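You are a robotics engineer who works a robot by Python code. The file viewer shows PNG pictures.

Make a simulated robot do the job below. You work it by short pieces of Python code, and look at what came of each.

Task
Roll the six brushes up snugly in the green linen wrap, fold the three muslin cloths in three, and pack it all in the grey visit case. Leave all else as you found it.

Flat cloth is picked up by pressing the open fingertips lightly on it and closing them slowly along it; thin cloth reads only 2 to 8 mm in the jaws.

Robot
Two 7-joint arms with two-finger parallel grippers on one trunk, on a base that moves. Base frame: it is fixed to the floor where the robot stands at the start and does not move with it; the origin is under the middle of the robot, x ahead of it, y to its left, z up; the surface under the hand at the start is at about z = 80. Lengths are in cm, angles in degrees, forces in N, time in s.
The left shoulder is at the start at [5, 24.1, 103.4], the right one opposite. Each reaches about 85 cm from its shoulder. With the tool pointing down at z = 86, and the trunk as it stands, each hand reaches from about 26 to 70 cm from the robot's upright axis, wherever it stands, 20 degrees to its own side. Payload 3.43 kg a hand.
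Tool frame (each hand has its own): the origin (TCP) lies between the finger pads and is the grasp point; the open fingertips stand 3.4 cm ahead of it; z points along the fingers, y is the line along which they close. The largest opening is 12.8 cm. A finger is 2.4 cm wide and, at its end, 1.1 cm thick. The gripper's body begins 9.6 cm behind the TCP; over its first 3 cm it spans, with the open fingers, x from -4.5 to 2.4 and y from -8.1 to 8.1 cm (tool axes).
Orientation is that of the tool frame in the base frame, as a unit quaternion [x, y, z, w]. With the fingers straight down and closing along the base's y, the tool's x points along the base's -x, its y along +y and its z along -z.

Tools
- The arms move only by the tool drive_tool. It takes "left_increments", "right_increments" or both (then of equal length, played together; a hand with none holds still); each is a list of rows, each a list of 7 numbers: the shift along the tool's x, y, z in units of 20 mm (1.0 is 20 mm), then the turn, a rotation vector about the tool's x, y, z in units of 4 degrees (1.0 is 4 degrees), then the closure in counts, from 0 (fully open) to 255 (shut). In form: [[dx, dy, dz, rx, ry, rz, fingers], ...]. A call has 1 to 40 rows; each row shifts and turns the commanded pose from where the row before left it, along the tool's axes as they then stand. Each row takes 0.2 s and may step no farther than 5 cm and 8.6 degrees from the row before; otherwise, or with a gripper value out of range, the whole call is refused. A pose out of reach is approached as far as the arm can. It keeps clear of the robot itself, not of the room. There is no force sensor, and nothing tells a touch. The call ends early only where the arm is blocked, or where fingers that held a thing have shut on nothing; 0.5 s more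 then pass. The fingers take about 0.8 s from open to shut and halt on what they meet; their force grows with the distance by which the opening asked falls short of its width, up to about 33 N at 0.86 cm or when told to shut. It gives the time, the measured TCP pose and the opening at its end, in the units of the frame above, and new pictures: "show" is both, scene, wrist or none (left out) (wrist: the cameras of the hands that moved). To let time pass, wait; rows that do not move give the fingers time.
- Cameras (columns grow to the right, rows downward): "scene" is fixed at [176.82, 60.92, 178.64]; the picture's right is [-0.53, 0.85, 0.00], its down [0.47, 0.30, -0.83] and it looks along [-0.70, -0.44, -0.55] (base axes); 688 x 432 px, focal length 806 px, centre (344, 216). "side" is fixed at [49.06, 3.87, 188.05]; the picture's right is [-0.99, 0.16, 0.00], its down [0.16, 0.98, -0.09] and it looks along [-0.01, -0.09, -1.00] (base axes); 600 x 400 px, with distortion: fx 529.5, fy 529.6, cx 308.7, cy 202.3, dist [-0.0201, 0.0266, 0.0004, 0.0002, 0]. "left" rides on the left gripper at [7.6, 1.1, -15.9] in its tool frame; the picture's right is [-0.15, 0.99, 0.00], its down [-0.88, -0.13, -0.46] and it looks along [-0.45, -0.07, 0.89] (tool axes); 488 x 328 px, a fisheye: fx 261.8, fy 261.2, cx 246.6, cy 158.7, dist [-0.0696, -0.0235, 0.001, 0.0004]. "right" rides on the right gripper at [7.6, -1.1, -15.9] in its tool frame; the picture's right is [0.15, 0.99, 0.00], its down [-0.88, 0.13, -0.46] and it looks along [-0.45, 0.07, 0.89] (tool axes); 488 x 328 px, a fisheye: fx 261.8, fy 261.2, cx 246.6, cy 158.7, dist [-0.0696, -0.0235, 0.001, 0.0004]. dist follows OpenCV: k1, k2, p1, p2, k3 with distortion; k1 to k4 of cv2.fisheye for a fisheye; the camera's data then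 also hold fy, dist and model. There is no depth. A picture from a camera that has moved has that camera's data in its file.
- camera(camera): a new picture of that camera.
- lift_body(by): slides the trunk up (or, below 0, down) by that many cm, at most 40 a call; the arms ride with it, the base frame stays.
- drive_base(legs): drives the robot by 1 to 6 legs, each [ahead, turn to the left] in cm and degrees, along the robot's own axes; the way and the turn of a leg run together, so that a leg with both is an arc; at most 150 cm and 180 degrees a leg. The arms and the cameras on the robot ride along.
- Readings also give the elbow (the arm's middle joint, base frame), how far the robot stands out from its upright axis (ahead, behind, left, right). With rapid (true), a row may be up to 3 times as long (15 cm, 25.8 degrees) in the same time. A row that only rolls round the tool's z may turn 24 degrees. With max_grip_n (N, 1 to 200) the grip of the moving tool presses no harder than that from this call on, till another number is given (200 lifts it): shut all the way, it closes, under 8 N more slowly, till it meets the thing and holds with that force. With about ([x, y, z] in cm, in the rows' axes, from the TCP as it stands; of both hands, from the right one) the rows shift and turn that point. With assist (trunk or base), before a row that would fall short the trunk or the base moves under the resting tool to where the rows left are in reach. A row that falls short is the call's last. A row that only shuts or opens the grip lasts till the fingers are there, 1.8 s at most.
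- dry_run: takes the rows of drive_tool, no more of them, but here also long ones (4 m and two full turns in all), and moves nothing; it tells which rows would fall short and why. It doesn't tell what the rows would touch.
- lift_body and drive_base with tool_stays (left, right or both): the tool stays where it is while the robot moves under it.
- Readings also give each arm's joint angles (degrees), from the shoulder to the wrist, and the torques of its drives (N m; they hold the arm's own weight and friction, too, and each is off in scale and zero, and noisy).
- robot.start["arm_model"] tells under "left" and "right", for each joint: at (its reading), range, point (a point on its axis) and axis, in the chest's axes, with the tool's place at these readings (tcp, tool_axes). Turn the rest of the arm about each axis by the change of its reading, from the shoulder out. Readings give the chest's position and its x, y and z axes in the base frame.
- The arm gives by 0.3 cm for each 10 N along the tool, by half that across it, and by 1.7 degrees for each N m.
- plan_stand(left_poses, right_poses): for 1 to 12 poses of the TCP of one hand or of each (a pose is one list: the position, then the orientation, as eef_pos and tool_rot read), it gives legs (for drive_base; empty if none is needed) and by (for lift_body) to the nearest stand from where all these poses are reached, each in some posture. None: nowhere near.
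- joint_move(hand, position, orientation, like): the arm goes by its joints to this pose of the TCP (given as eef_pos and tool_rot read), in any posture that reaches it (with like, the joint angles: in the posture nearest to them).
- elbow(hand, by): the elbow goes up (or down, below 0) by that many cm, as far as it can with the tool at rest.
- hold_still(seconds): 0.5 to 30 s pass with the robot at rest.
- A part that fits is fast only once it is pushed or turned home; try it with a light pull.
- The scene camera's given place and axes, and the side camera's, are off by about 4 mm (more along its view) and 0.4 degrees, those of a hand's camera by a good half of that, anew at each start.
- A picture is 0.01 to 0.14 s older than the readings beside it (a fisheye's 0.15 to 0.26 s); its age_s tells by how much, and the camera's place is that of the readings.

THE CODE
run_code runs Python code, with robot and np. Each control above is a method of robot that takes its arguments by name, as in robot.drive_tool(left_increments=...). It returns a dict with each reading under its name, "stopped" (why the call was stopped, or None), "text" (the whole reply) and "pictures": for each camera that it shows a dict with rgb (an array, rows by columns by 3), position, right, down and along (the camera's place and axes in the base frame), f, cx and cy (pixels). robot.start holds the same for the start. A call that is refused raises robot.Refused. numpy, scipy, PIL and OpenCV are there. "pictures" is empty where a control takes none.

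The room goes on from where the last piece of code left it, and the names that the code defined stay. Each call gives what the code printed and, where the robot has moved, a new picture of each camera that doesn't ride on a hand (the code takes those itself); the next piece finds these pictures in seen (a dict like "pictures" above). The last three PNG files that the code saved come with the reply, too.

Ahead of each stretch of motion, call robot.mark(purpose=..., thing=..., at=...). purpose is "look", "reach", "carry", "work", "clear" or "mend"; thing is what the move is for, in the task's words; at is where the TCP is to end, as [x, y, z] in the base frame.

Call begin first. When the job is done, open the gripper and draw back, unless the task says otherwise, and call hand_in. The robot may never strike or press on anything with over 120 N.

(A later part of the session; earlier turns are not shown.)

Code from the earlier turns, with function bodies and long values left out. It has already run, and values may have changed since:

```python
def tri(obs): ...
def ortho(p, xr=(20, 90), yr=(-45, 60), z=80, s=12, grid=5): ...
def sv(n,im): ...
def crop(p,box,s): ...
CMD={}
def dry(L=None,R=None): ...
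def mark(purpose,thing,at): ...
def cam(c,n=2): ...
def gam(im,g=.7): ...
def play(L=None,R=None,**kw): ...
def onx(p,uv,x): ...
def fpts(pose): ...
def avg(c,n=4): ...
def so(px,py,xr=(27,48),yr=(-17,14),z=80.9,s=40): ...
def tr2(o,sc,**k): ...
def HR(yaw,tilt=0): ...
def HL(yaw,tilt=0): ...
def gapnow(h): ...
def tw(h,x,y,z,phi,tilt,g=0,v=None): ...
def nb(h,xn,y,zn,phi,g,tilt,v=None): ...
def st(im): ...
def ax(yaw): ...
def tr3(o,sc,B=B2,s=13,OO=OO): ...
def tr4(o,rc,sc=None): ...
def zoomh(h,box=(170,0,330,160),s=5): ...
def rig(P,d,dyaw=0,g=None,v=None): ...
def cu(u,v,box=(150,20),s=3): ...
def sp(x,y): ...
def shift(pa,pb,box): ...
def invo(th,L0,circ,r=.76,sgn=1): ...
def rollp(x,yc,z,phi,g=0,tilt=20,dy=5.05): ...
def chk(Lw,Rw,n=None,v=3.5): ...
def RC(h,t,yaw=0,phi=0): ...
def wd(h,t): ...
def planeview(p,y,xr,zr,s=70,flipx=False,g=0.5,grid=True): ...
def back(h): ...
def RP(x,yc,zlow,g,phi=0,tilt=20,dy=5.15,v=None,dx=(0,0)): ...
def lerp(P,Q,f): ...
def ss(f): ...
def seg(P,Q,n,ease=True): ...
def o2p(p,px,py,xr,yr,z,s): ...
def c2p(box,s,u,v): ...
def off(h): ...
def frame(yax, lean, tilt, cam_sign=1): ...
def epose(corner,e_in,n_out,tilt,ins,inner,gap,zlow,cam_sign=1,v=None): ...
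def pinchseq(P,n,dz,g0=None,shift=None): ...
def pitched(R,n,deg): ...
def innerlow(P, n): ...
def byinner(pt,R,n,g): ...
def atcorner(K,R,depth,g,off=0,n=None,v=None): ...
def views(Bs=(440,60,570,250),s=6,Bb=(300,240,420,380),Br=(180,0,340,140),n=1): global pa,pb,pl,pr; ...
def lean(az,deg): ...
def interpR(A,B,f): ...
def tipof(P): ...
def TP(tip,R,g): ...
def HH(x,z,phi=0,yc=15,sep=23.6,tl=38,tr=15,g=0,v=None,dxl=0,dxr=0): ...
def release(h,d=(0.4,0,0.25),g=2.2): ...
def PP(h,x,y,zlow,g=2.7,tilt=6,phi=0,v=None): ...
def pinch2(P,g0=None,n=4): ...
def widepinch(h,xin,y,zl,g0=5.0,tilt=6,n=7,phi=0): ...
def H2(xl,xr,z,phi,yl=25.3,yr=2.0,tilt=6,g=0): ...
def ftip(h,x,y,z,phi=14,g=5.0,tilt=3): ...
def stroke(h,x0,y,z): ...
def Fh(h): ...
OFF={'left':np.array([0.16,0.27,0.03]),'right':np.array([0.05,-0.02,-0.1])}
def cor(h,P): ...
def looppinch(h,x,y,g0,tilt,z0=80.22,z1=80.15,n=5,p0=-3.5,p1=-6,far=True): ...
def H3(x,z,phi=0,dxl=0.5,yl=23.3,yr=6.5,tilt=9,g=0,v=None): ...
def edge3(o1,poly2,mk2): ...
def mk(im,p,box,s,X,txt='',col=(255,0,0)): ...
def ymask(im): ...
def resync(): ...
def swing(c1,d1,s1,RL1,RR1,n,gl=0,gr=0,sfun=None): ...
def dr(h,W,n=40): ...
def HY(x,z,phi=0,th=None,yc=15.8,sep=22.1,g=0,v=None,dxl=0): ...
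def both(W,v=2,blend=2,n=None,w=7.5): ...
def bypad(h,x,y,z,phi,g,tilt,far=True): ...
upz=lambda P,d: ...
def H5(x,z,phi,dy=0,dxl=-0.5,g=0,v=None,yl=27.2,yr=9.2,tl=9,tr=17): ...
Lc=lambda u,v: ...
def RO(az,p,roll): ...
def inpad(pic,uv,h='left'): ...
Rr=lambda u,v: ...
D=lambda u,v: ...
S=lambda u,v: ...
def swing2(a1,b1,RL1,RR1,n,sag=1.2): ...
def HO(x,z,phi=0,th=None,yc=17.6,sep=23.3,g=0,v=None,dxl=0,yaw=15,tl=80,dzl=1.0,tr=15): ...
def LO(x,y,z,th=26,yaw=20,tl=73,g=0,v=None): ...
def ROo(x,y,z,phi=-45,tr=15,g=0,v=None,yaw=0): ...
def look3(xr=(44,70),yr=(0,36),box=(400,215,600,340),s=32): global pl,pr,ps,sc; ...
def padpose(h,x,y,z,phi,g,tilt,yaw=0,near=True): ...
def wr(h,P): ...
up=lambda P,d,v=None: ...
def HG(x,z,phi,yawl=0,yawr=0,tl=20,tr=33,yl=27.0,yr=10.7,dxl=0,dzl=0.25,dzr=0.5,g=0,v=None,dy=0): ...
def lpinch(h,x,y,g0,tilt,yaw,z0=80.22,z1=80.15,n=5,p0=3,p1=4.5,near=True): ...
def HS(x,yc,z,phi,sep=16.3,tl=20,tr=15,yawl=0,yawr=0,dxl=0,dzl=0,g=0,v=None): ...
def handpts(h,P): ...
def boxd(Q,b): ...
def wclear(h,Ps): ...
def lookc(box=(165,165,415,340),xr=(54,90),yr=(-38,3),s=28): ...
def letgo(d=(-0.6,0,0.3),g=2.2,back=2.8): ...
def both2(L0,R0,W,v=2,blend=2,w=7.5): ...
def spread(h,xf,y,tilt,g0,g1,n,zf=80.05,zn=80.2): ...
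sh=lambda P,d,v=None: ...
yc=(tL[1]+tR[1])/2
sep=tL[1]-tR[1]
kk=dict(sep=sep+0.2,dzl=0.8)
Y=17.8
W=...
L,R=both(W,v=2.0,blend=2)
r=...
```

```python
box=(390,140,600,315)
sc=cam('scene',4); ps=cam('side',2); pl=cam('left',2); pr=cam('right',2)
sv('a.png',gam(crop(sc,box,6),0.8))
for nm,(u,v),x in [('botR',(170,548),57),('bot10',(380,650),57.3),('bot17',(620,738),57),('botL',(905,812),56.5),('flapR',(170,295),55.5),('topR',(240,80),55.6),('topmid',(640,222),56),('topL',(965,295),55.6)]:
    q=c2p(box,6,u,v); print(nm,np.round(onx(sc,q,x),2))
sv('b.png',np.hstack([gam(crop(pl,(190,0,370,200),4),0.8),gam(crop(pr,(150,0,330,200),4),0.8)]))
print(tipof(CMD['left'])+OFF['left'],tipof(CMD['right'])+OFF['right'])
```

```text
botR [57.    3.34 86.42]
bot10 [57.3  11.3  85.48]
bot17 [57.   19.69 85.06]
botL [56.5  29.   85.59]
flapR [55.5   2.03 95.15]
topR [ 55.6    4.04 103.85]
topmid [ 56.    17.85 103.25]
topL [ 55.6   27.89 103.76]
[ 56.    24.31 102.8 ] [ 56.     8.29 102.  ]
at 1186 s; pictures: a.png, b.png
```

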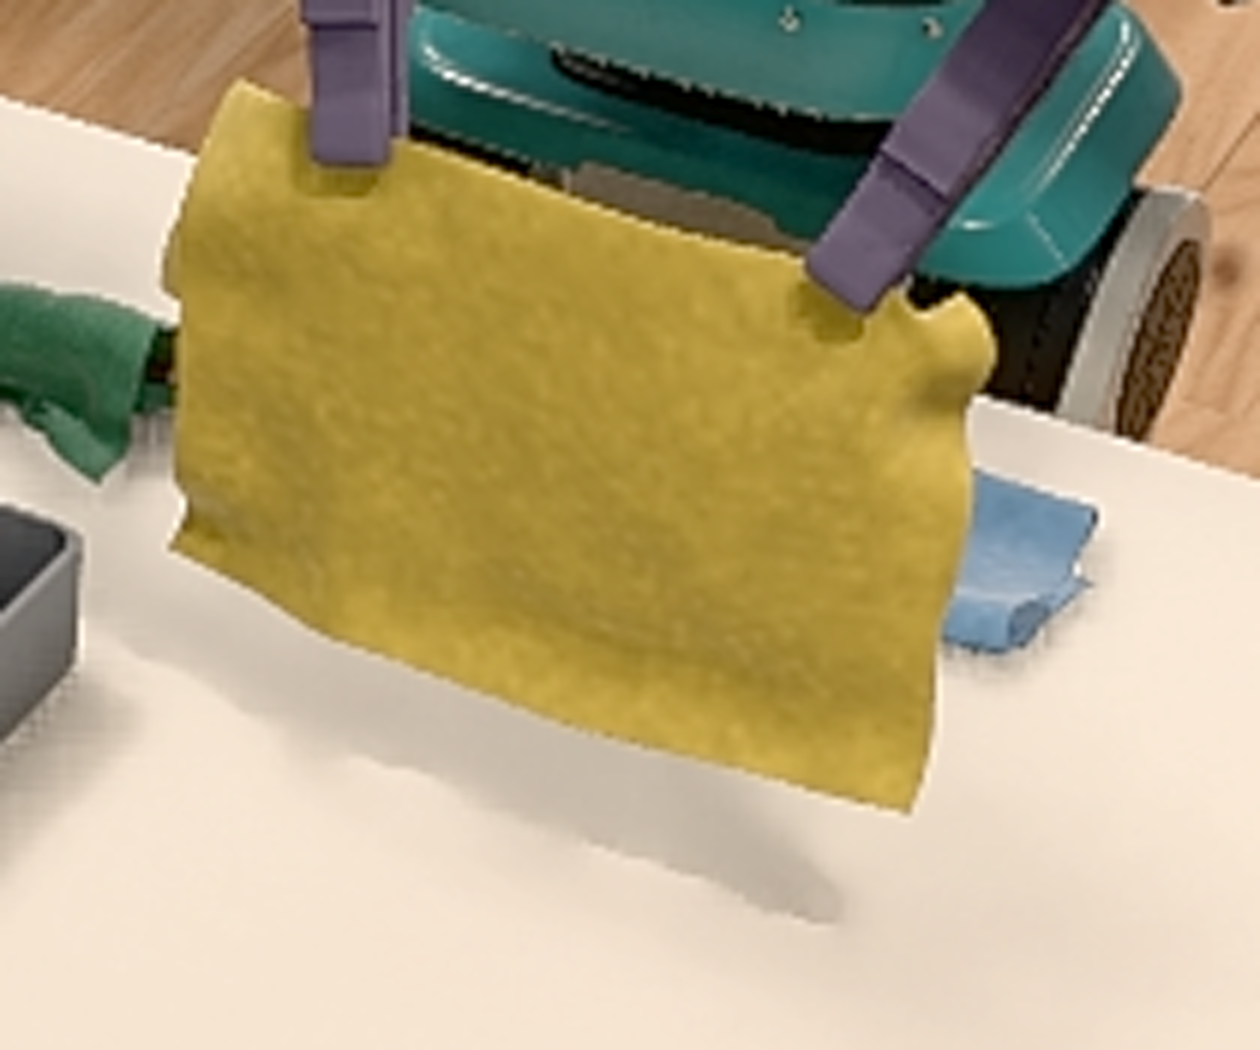

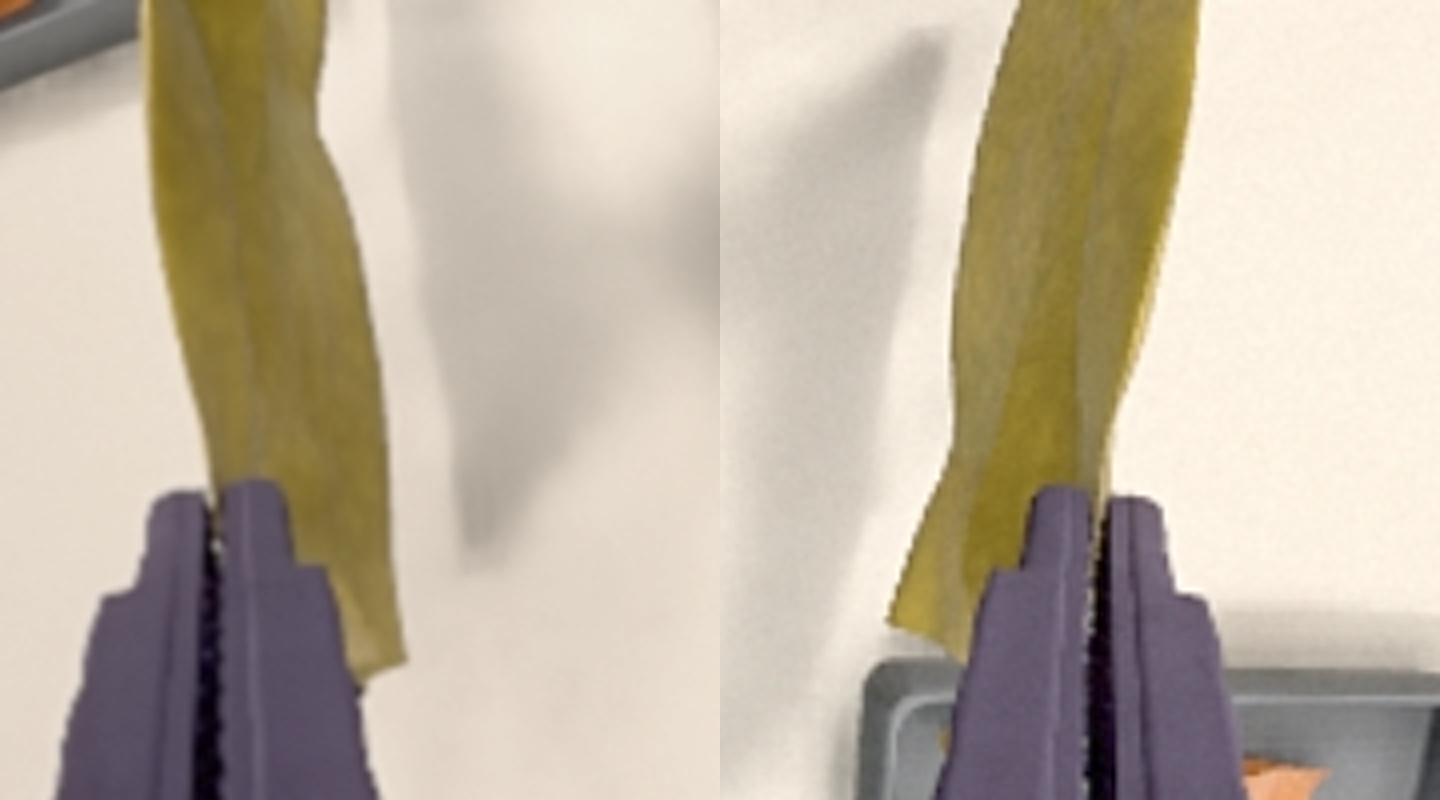

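```python
k=dict(sep=sep+0.2,dzl=0.8,tl=21,tr=14.5)
YC=-17.6
carry=[HS(56.5,13.5,104.0,-23,**kk),HS(62,-3,104.3,-28,**k),HS(68.5,YC+0.5,103.8,-34,**k),HS(70.3,YC,99.6,-35,v=1.3,**k)]
L,R=both(carry,v=2.2,blend=3)
print(wclear('left',L),wclear('right',R),[wr('left',a) for a,b in carry])
lay=[HS(70.5,YC,97.7,-35,**k),HS(75.5,YC,97.1,-43,**k),HS(76.2,YC,95.3,-44,**k),HS(77.5,YC,92.0,-46,**k),HS(78.0,YC,88.9,-47,**k)]
print([wr('left',a) for a,b in lay])
l,r_=both2(L[-1],R[-1],lay,v=2)
r=dry(L+l,R+r_)
if 'every row' in r['text']:
    mark('carry','yellow muslin cloth',L[-1][0]); r=play(L,R)
    lookc(box=(165,130,415,340))
```

```text
(np.float64(16.21), 22, np.float64(99.32)) (np.float64(13.72), 22, np.float64(98.63)) [46.5, 49.9, 57.4, 57.7]
[57.5, 59.0, 59.1, 59.4, 59.6]
33 rows; every row is in reach
L pos [ 68.28  -8.48 102.98] err [-0.04  0.16  0.01] rot err 0.3 gap 0.21 q [112.3, -3.2, -108.6, 46.3, -70.3, 53.0, -47.5] elb [33.8, 20.5, 119.1]
R pos [ 68.06 -26.37 102.33] err [-0.3   0.07 -0.07] rot err 0.2 gap 0.21 q [117.6, 41.4, -113.1, 70.2, -70.4, 55.7, -69.1] elb [27.0, -43.2, 118.7]
t 1191.3 stopped None chest [0.01, 0.0, 108.02]
wall 20 s, rows 23
at 1192 s; pictures: scene, side, a.png, b.png, c.png
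```

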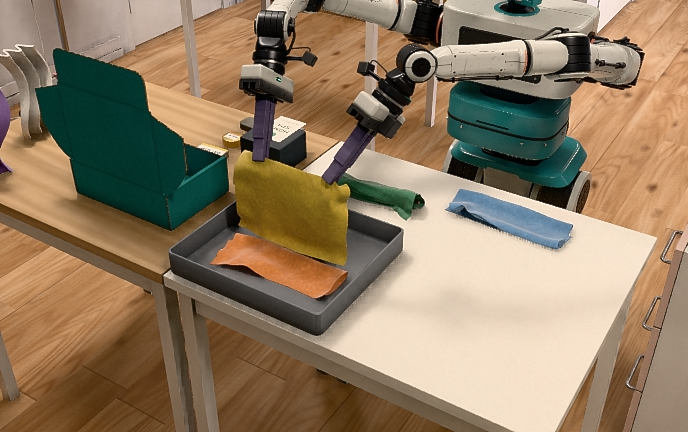

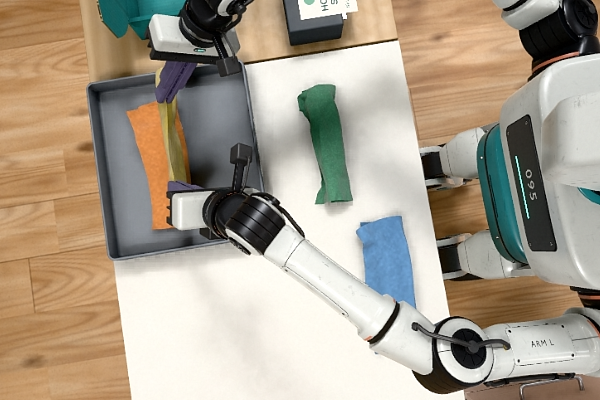

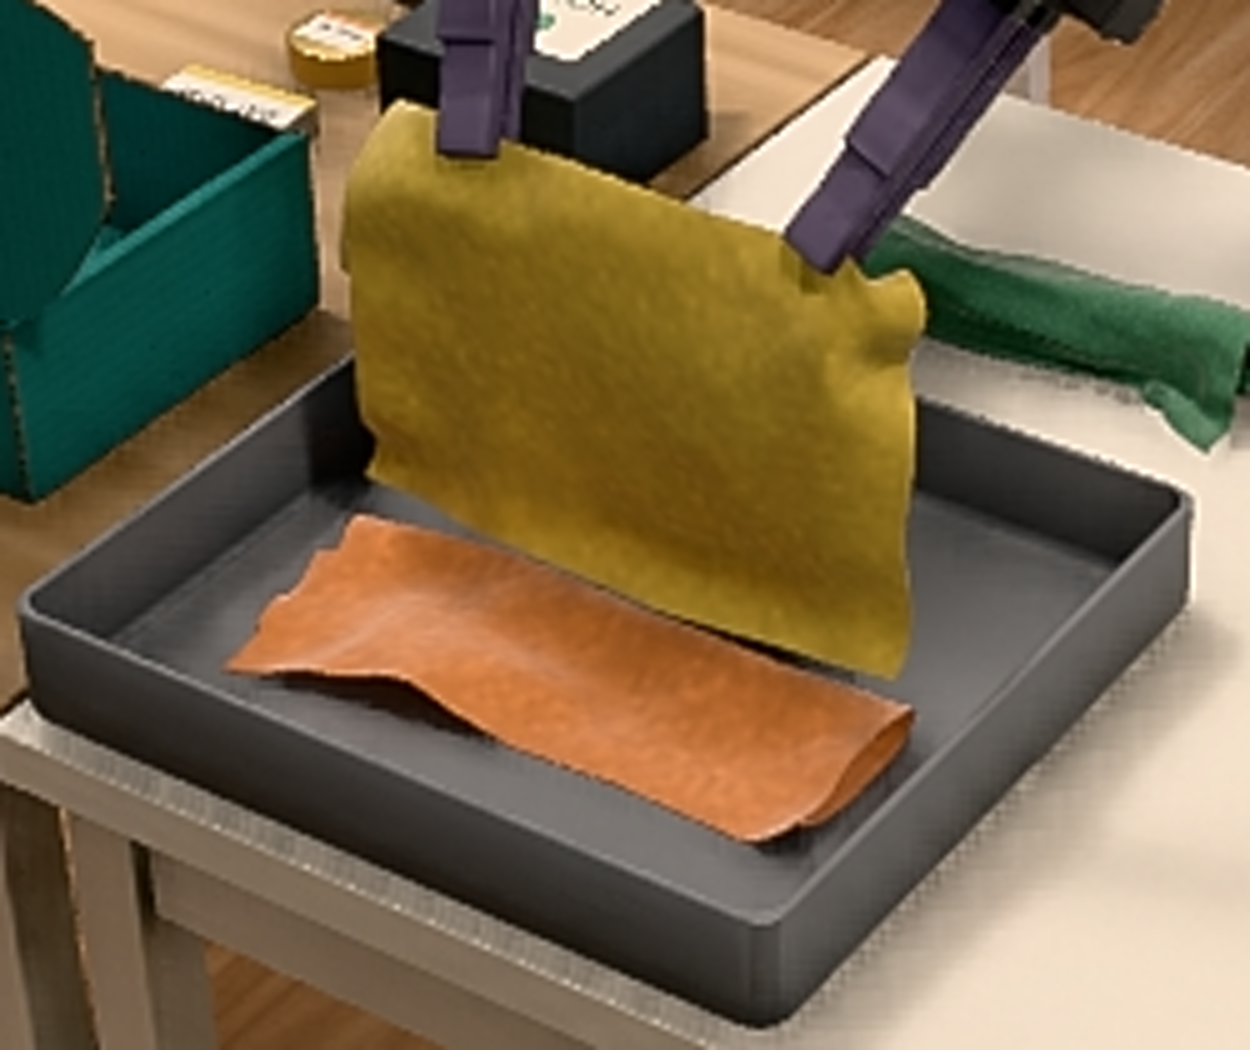

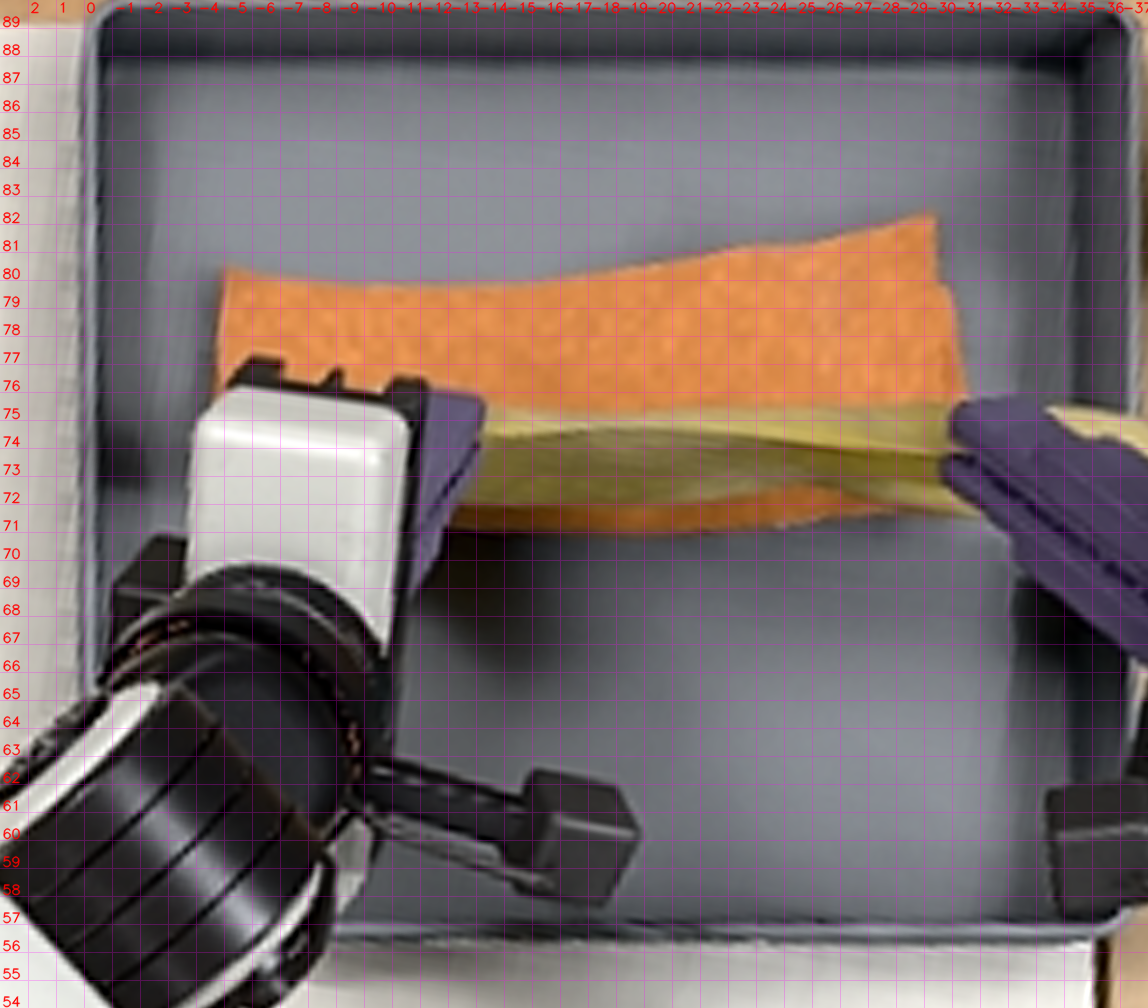

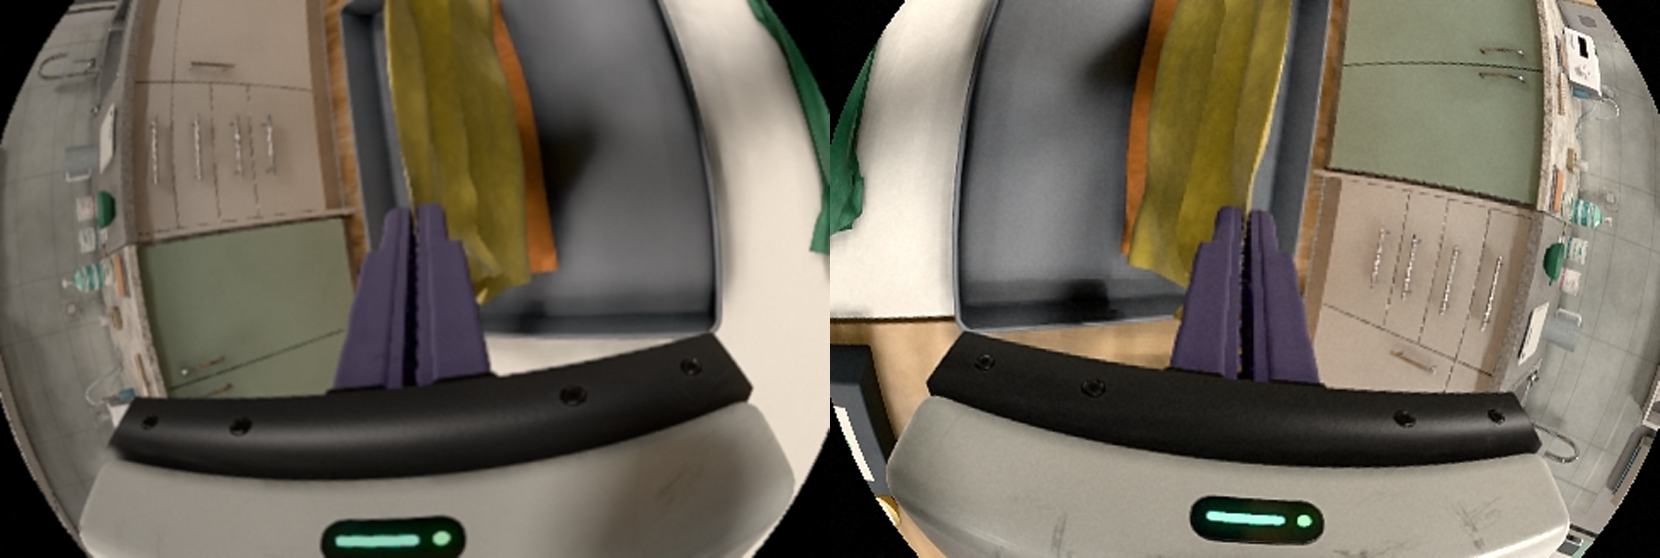

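```python
box=(165,130,415,340)
def S(u,v): return c2p(box,5,u,v)
def Lc(u,v): return ((u+.5)/1.7-.5,(v+.5)/1.7-.5)
def Rc(u,v): return ((u-830+.5)/1.7-.5,(v+.5)/1.7-.5)
try:
    print('hemL',tri([(sc,S(897,680)),(pl,Lc(528,283))]))
    print('hemR',tri([(sc,S(366,478)),(pr,Rc(1128,262))]))
    print('orL',tri([(sc,S(912,710)),(pl,Lc(556,270))]))
except Exception as e: print(e)
for nm,(u,v),x in [('hem-24',(500,545),71.8),('hem-16',(680,618),71.5),('hem-9',(820,662),71.5),('or-24',(500,550),71.6),('or-16',(680,625),71.5),('or-9',(820,678),71.6),('or-30',(360,515),72.3)]:
    print(nm,np.round(onx(sc,S(u,v),x),2))
```

```text
hemL (array([72.45, -4.19, 84.56]), [0.25, 0.25])
hemR (array([ 71.21, -31.3 ,  83.32]), [0.14, 0.14])
orL (array([70.86, -4.61, 81.9 ]), [0.14, 0.14])
hem-24 [ 71.8  -24.07  83.04]
hem-16 [ 71.5  -15.34  82.57]
hem-9 [71.5  -8.64 83.05]
or-24 [ 71.6  -24.25  82.6 ]
or-16 [ 71.5  -15.35  82.21]
or-9 [71.6  -8.58 82.35]
or-30 [ 72.3  -31.02  82.24]
at 1192 s; pictures: none, as the robot has not moved
```

```python
lay=[HS(71.0,YC,98.1,-36,v=0.7,**k),HS(73.3,YC,97.7,-39.5,v=1.0,**k),HS(75.8,YC,97.2,-43,v=1.0,**k),HS(76.6,YC,95.2,-44.5,v=0.9,**k),HS(77.1,YC,93.8,-45,v=0.9,**k)]
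L,R=both(lay,v=1.0,blend=1.5)
r=dry(L,R)
if 'every row' in r['text']:
    mark('carry','yellow muslin cloth',L[-1][0]); r=play(L,R)
    lookc(box=(165,150,415,340))
```

```text
13 rows; every row is in reach
L pos [74.64 -8.54 96.79] err [-0.06  0.1  -0.02] rot err 0.4 gap 0.21 q [102.3, -8.7, -114.3, 34.3, -74.5, 38.8, -53.1] elb [34.8, 17.6, 113.6]
R pos [ 74.48 -26.46  96.18] err [-0.24 -0.02 -0.05] rot err 0.4 gap 0.21 q [107.0, 37.7, -114.1, 63.1, -73.9, 37.5, -72.9] elb [29.8, -41.6, 114.6]
t 1194.5 stopped None chest [0.01, -0.01, 107.9]
wall 14 s, rows 13
at 1195 s; pictures: scene, side, a.png, b.png, c.png
```

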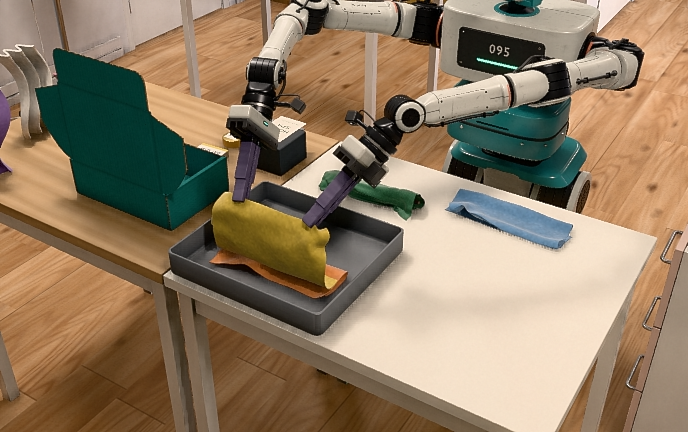

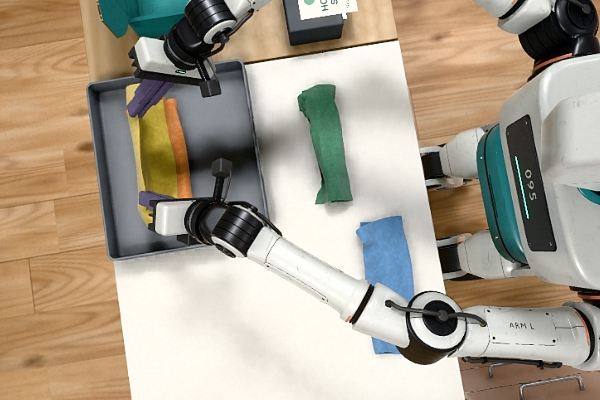

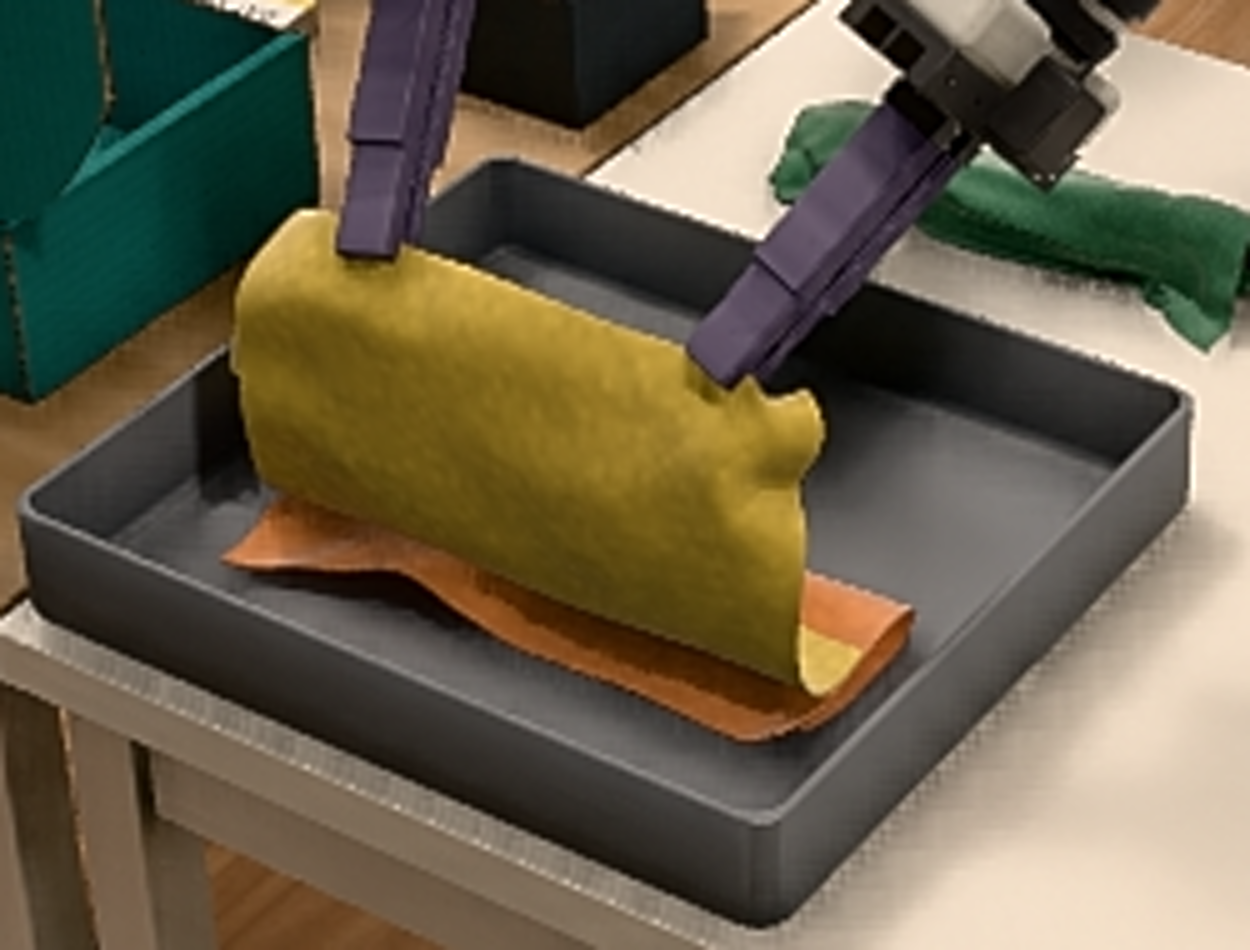

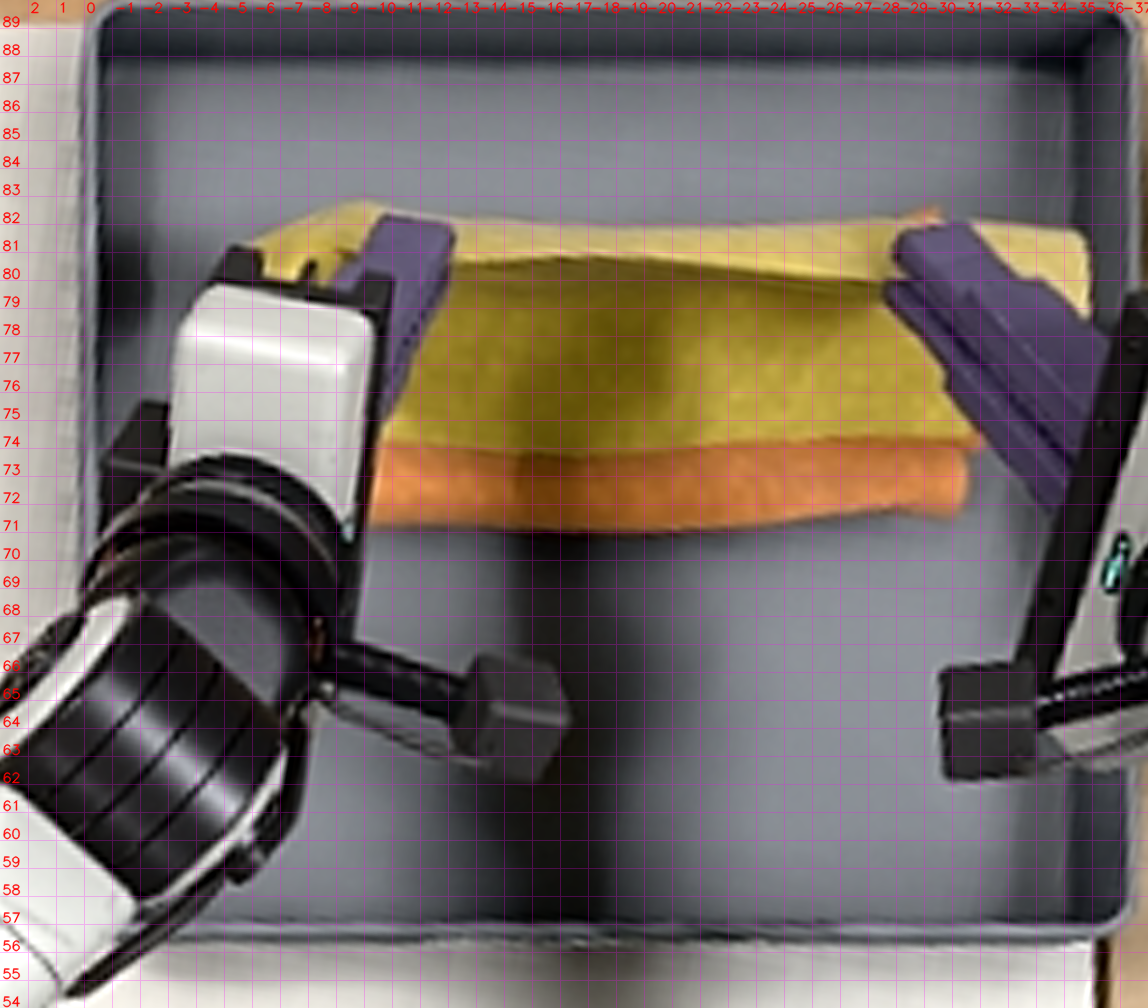

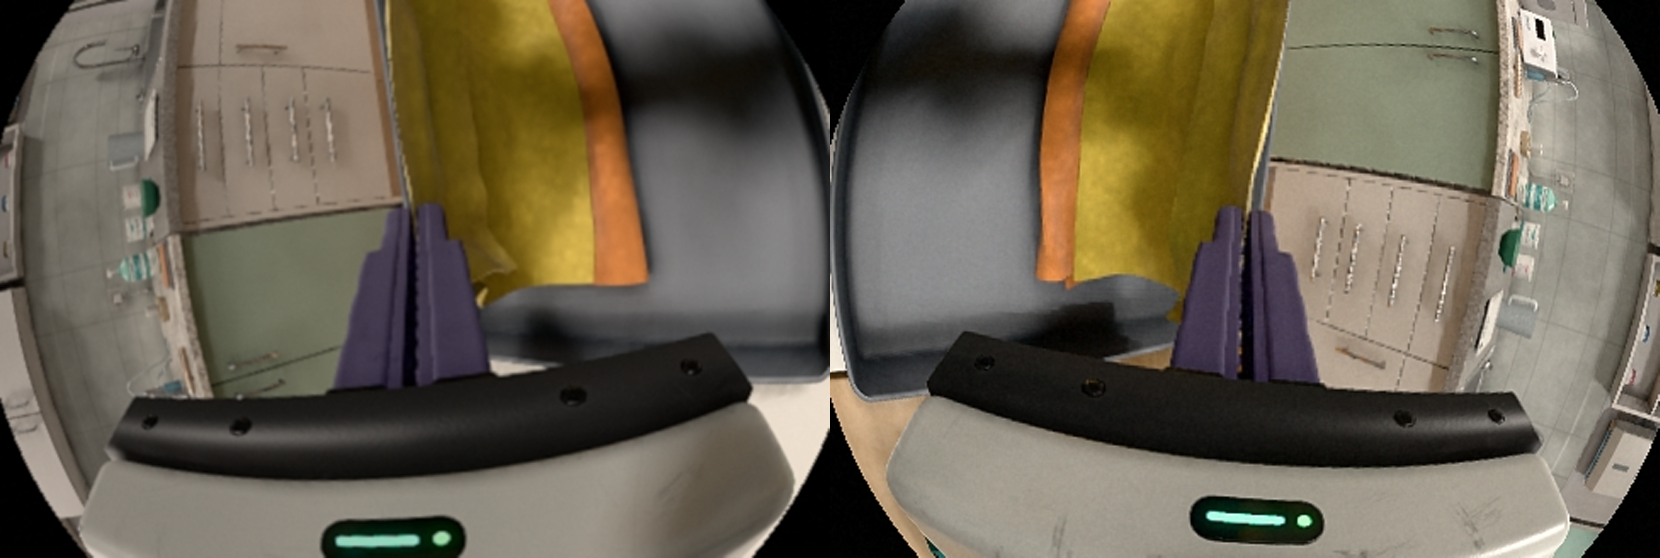

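```python
def K(dzl=0.8,dxl=0,**a): return dict(sep=sep+0.2,tl=21,tr=14.5,dzl=dzl,dxl=dxl,**a)
lay=[HS(78.3,YC,91.5,-48,**K(yawl=2)),HS(79.2,YC,88.8,-50,**K(yawl=3)),HS(78.2,YC,87.2,-49,**K(0.7,-0.2,yawl=2)),HS(76.5,YC,85.2,-46,**K(0.5,-0.5)),HS(75.4,YC,83.5,-44,v=0.9,**K(0.3,-0.6))]
L,R=both(lay,v=1.2,blend=1.5)
print(wclear('left',L),wclear('right',R),max(wr('left',p) for p in L))
r=dry(L,R)
if 'every row' in r['text']:
    mark('work','yellow muslin cloth: close the last third',L[-1][0]); r=play(L,R)
    lookc()
```

```text
(np.float64(2.87), 12, np.float64(82.61)) (np.float64(4.69), 12, np.float64(82.41)) 59.8
13 rows; every row is in reach
L pos [72.3  -8.63 86.11] err [-0.14  0.01  0.06] rot err 0.2 gap 0.21 q [96.6, -6.0, -122.3, 46.0, -87.9, 27.9, -34.5] elb [35.6, 19.2, 110.4]
R pos [ 72.76 -26.41  85.96] err [-0.3   0.03 -0.01] rot err 0.2 gap 0.21 q [100.1, 39.0, -120.1, 68.1, -79.4, 25.7, -67.0] elb [30.0, -42.3, 111.3]
t 1197.6 stopped None chest [-0.01, 0.0, 107.9]
wall 18 s, rows 13
at 1198 s; pictures: scene, side, a.png, b.png, c.png
```

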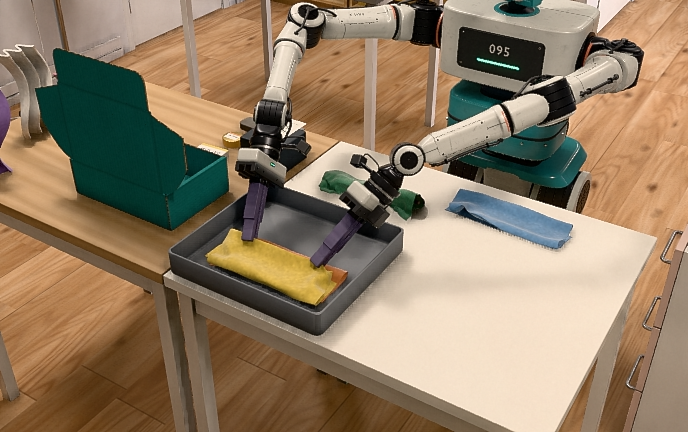

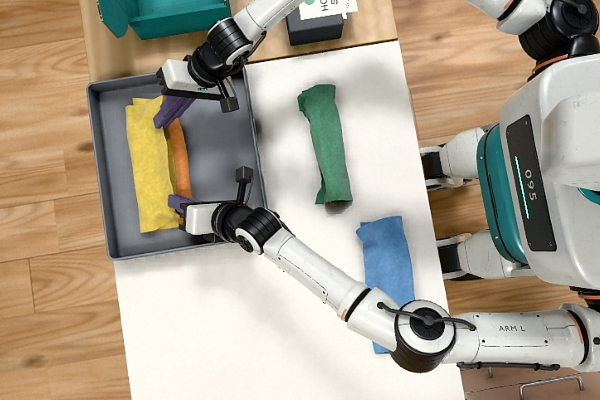

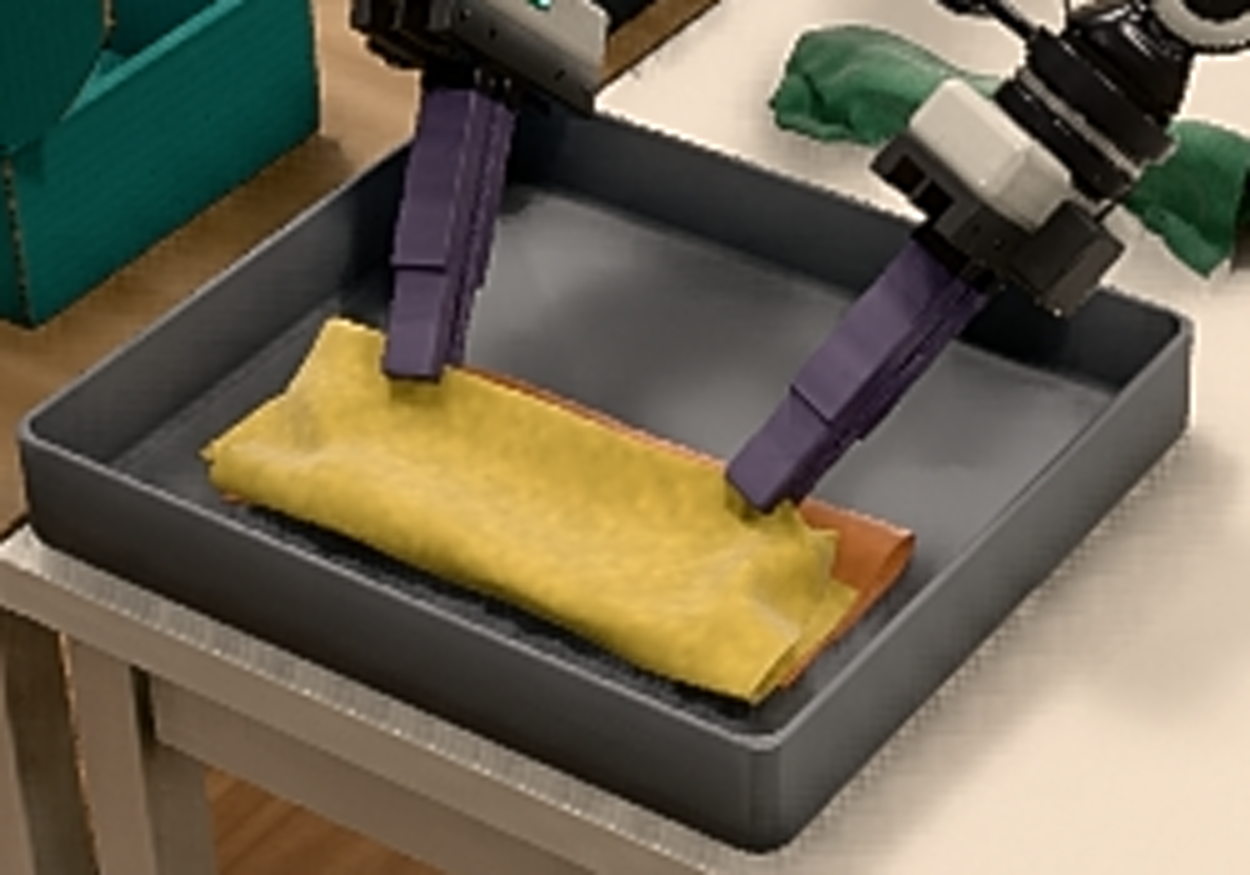

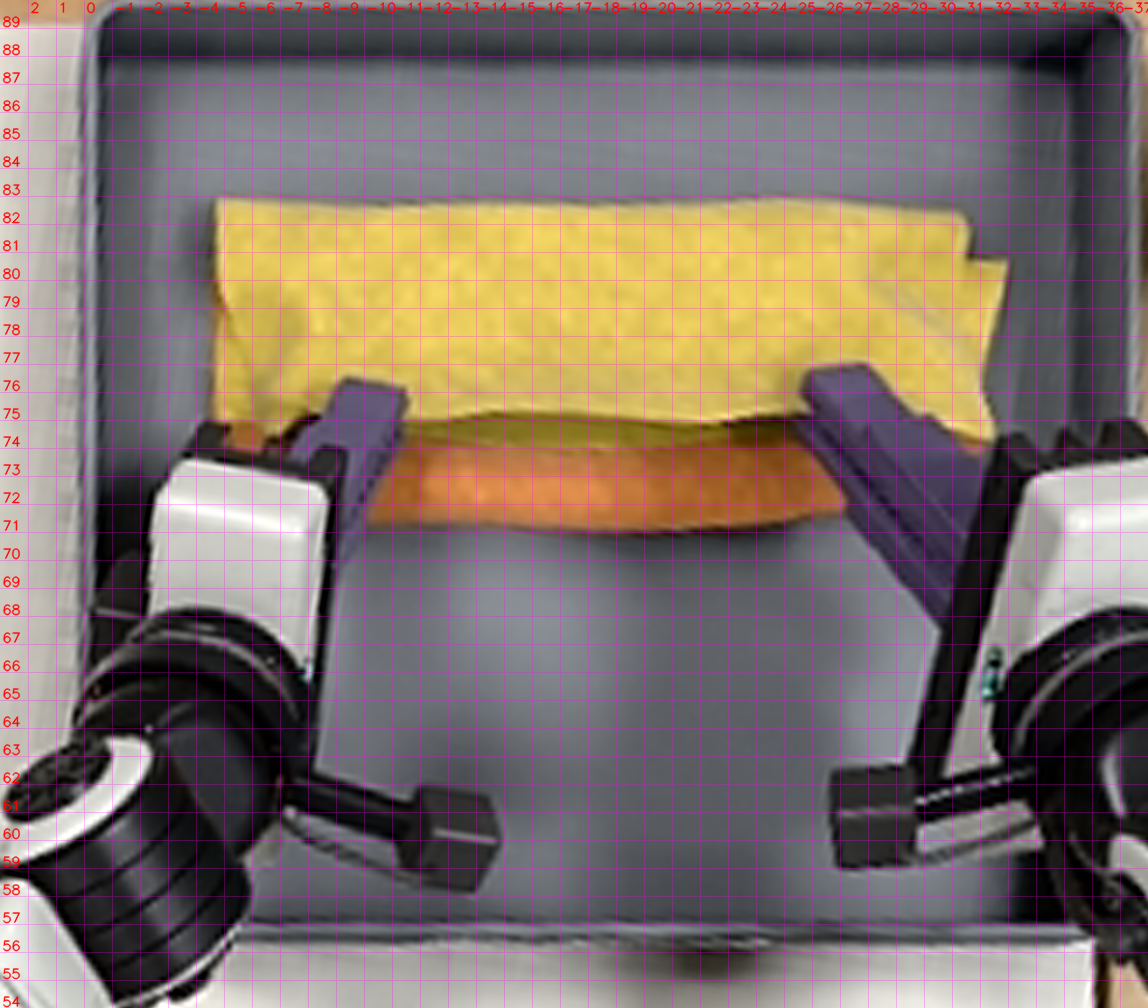

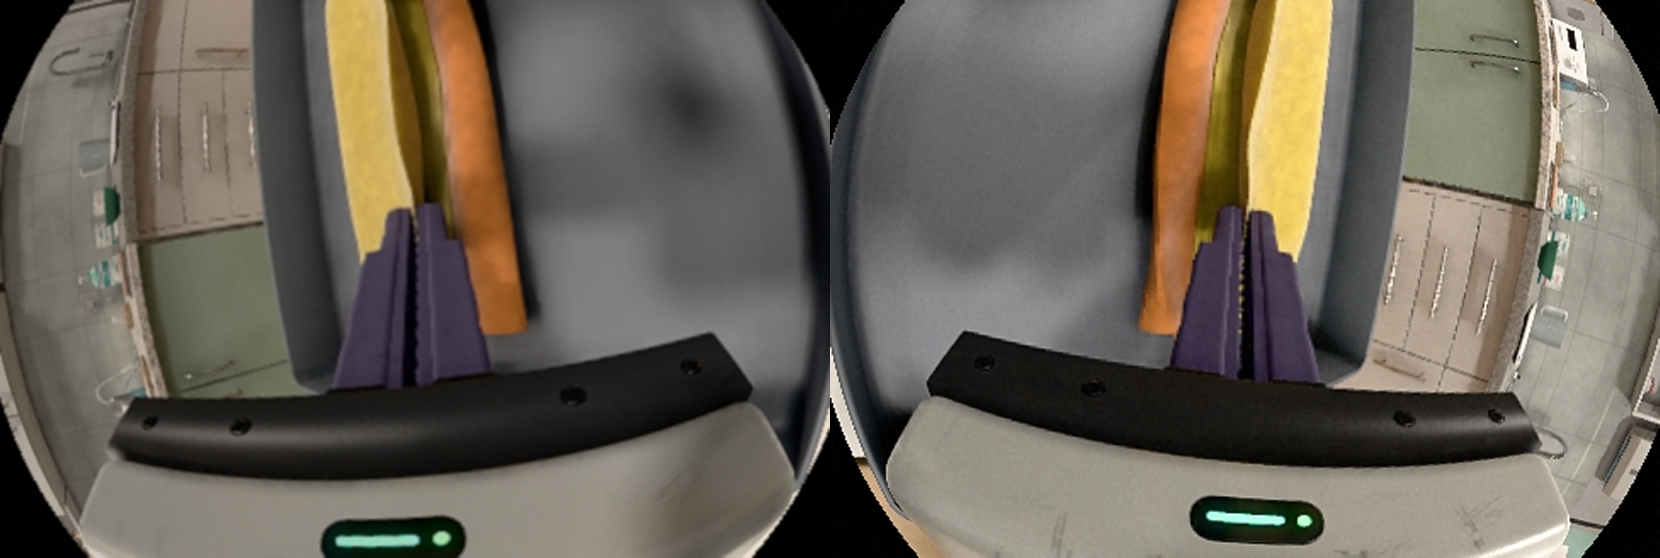

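```python
L,R,w0=letgo(d=(-0.6,0,0.45),g=2.0,back=2.6)
PLn=lpinch('left',32.3,23.4,3.2,20,0,z0=80.33,z1=80.25,n=4,p0=-5,p1=-6,near=False); PRn=lpinch('right',31.7,4.9,3.2,15,0,z0=80.33,z1=80.25,n=4,p0=-5,p1=-6,near=False)
print(np.round(fpts(PLn[0])+OFF['left'],2)[np.argsort(fpts(PLn[0])[:,2])][:4].tolist())
W=[w0,HS(66.5,-13,92.5,-34,g=2.6,sep=16.2,tl=21,tr=14.5),HS(48,6,92.5,-12,g=3.2,sep=16.3),(up(PLn[0],7),up(PRn[0],7)),(up(PLn[0],3.4,1.5),up(PRn[0],3.4,1.5))]
l,r_=both2(L[-1],R[-1],W,v=3.0,blend=2.5); L+=l; R+=r_
print(wclear('left',L),wclear('right',R))
r=dry(L+PLn,R+PRn)
```

```text
[[28.02, 23.4, 79.96], [29.11, 23.4, 80.05], [32.3, 23.4, 80.33], [33.4, 23.4, 80.43]]
(np.float64(2.97), 0, np.float64(82.33)) (np.float64(4.75), 0, np.float64(82.12))
39 rows; every row is in reach
at 1198 s; pictures: scene, side
```

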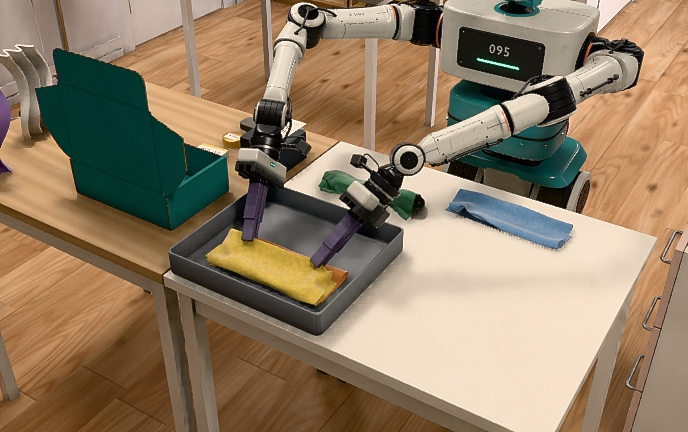

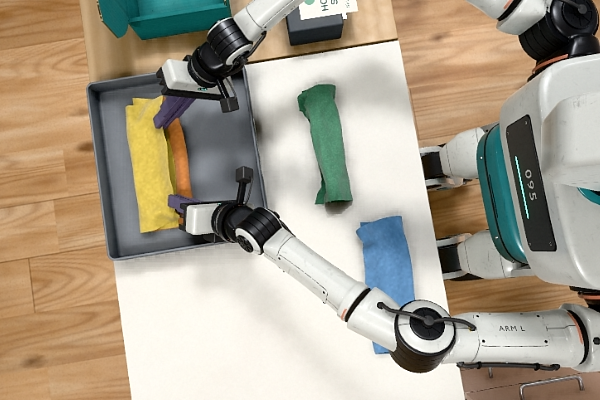

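```python
mark('clear','folded yellow muslin cloth',w0[0][0])
r=play(L[:8],R[:8]) if False else None
mark('reach','folded blue muslin cloth',L[-1][0])
r=play(L,R); lookc()
kw=dict(xr=(24,46),yr=(-3,32),z=80.8,s=26,grid=1)
sv('c.png',np.vstack([ortho(pl,**kw),ortho(pr,**kw)]))
```

```text
L pos [30.21 23.36 87.26] err [-0.02  0.19  0.11] rot err 0.5 gap 3.0 q [129.2, 84.1, -127.1, 140.2, -77.9, 69.5, -38.1] elb [9.4, 54.8, 110.1]
R pos [29.47  5.35 87.32] err [-0.27  0.15  0.05] rot err 0.2 gap 3.23 q [130.1, 5.5, -117.3, 123.5, -73.6, 39.4, 15.8] elb [29.3, -25.3, 127.3]
t 1204.1 stopped None chest [-0.0, -0.0, 107.99]
wall 11 s, rows 31
at 1204 s; pictures: scene, side, a.png, b.png, c.png
```

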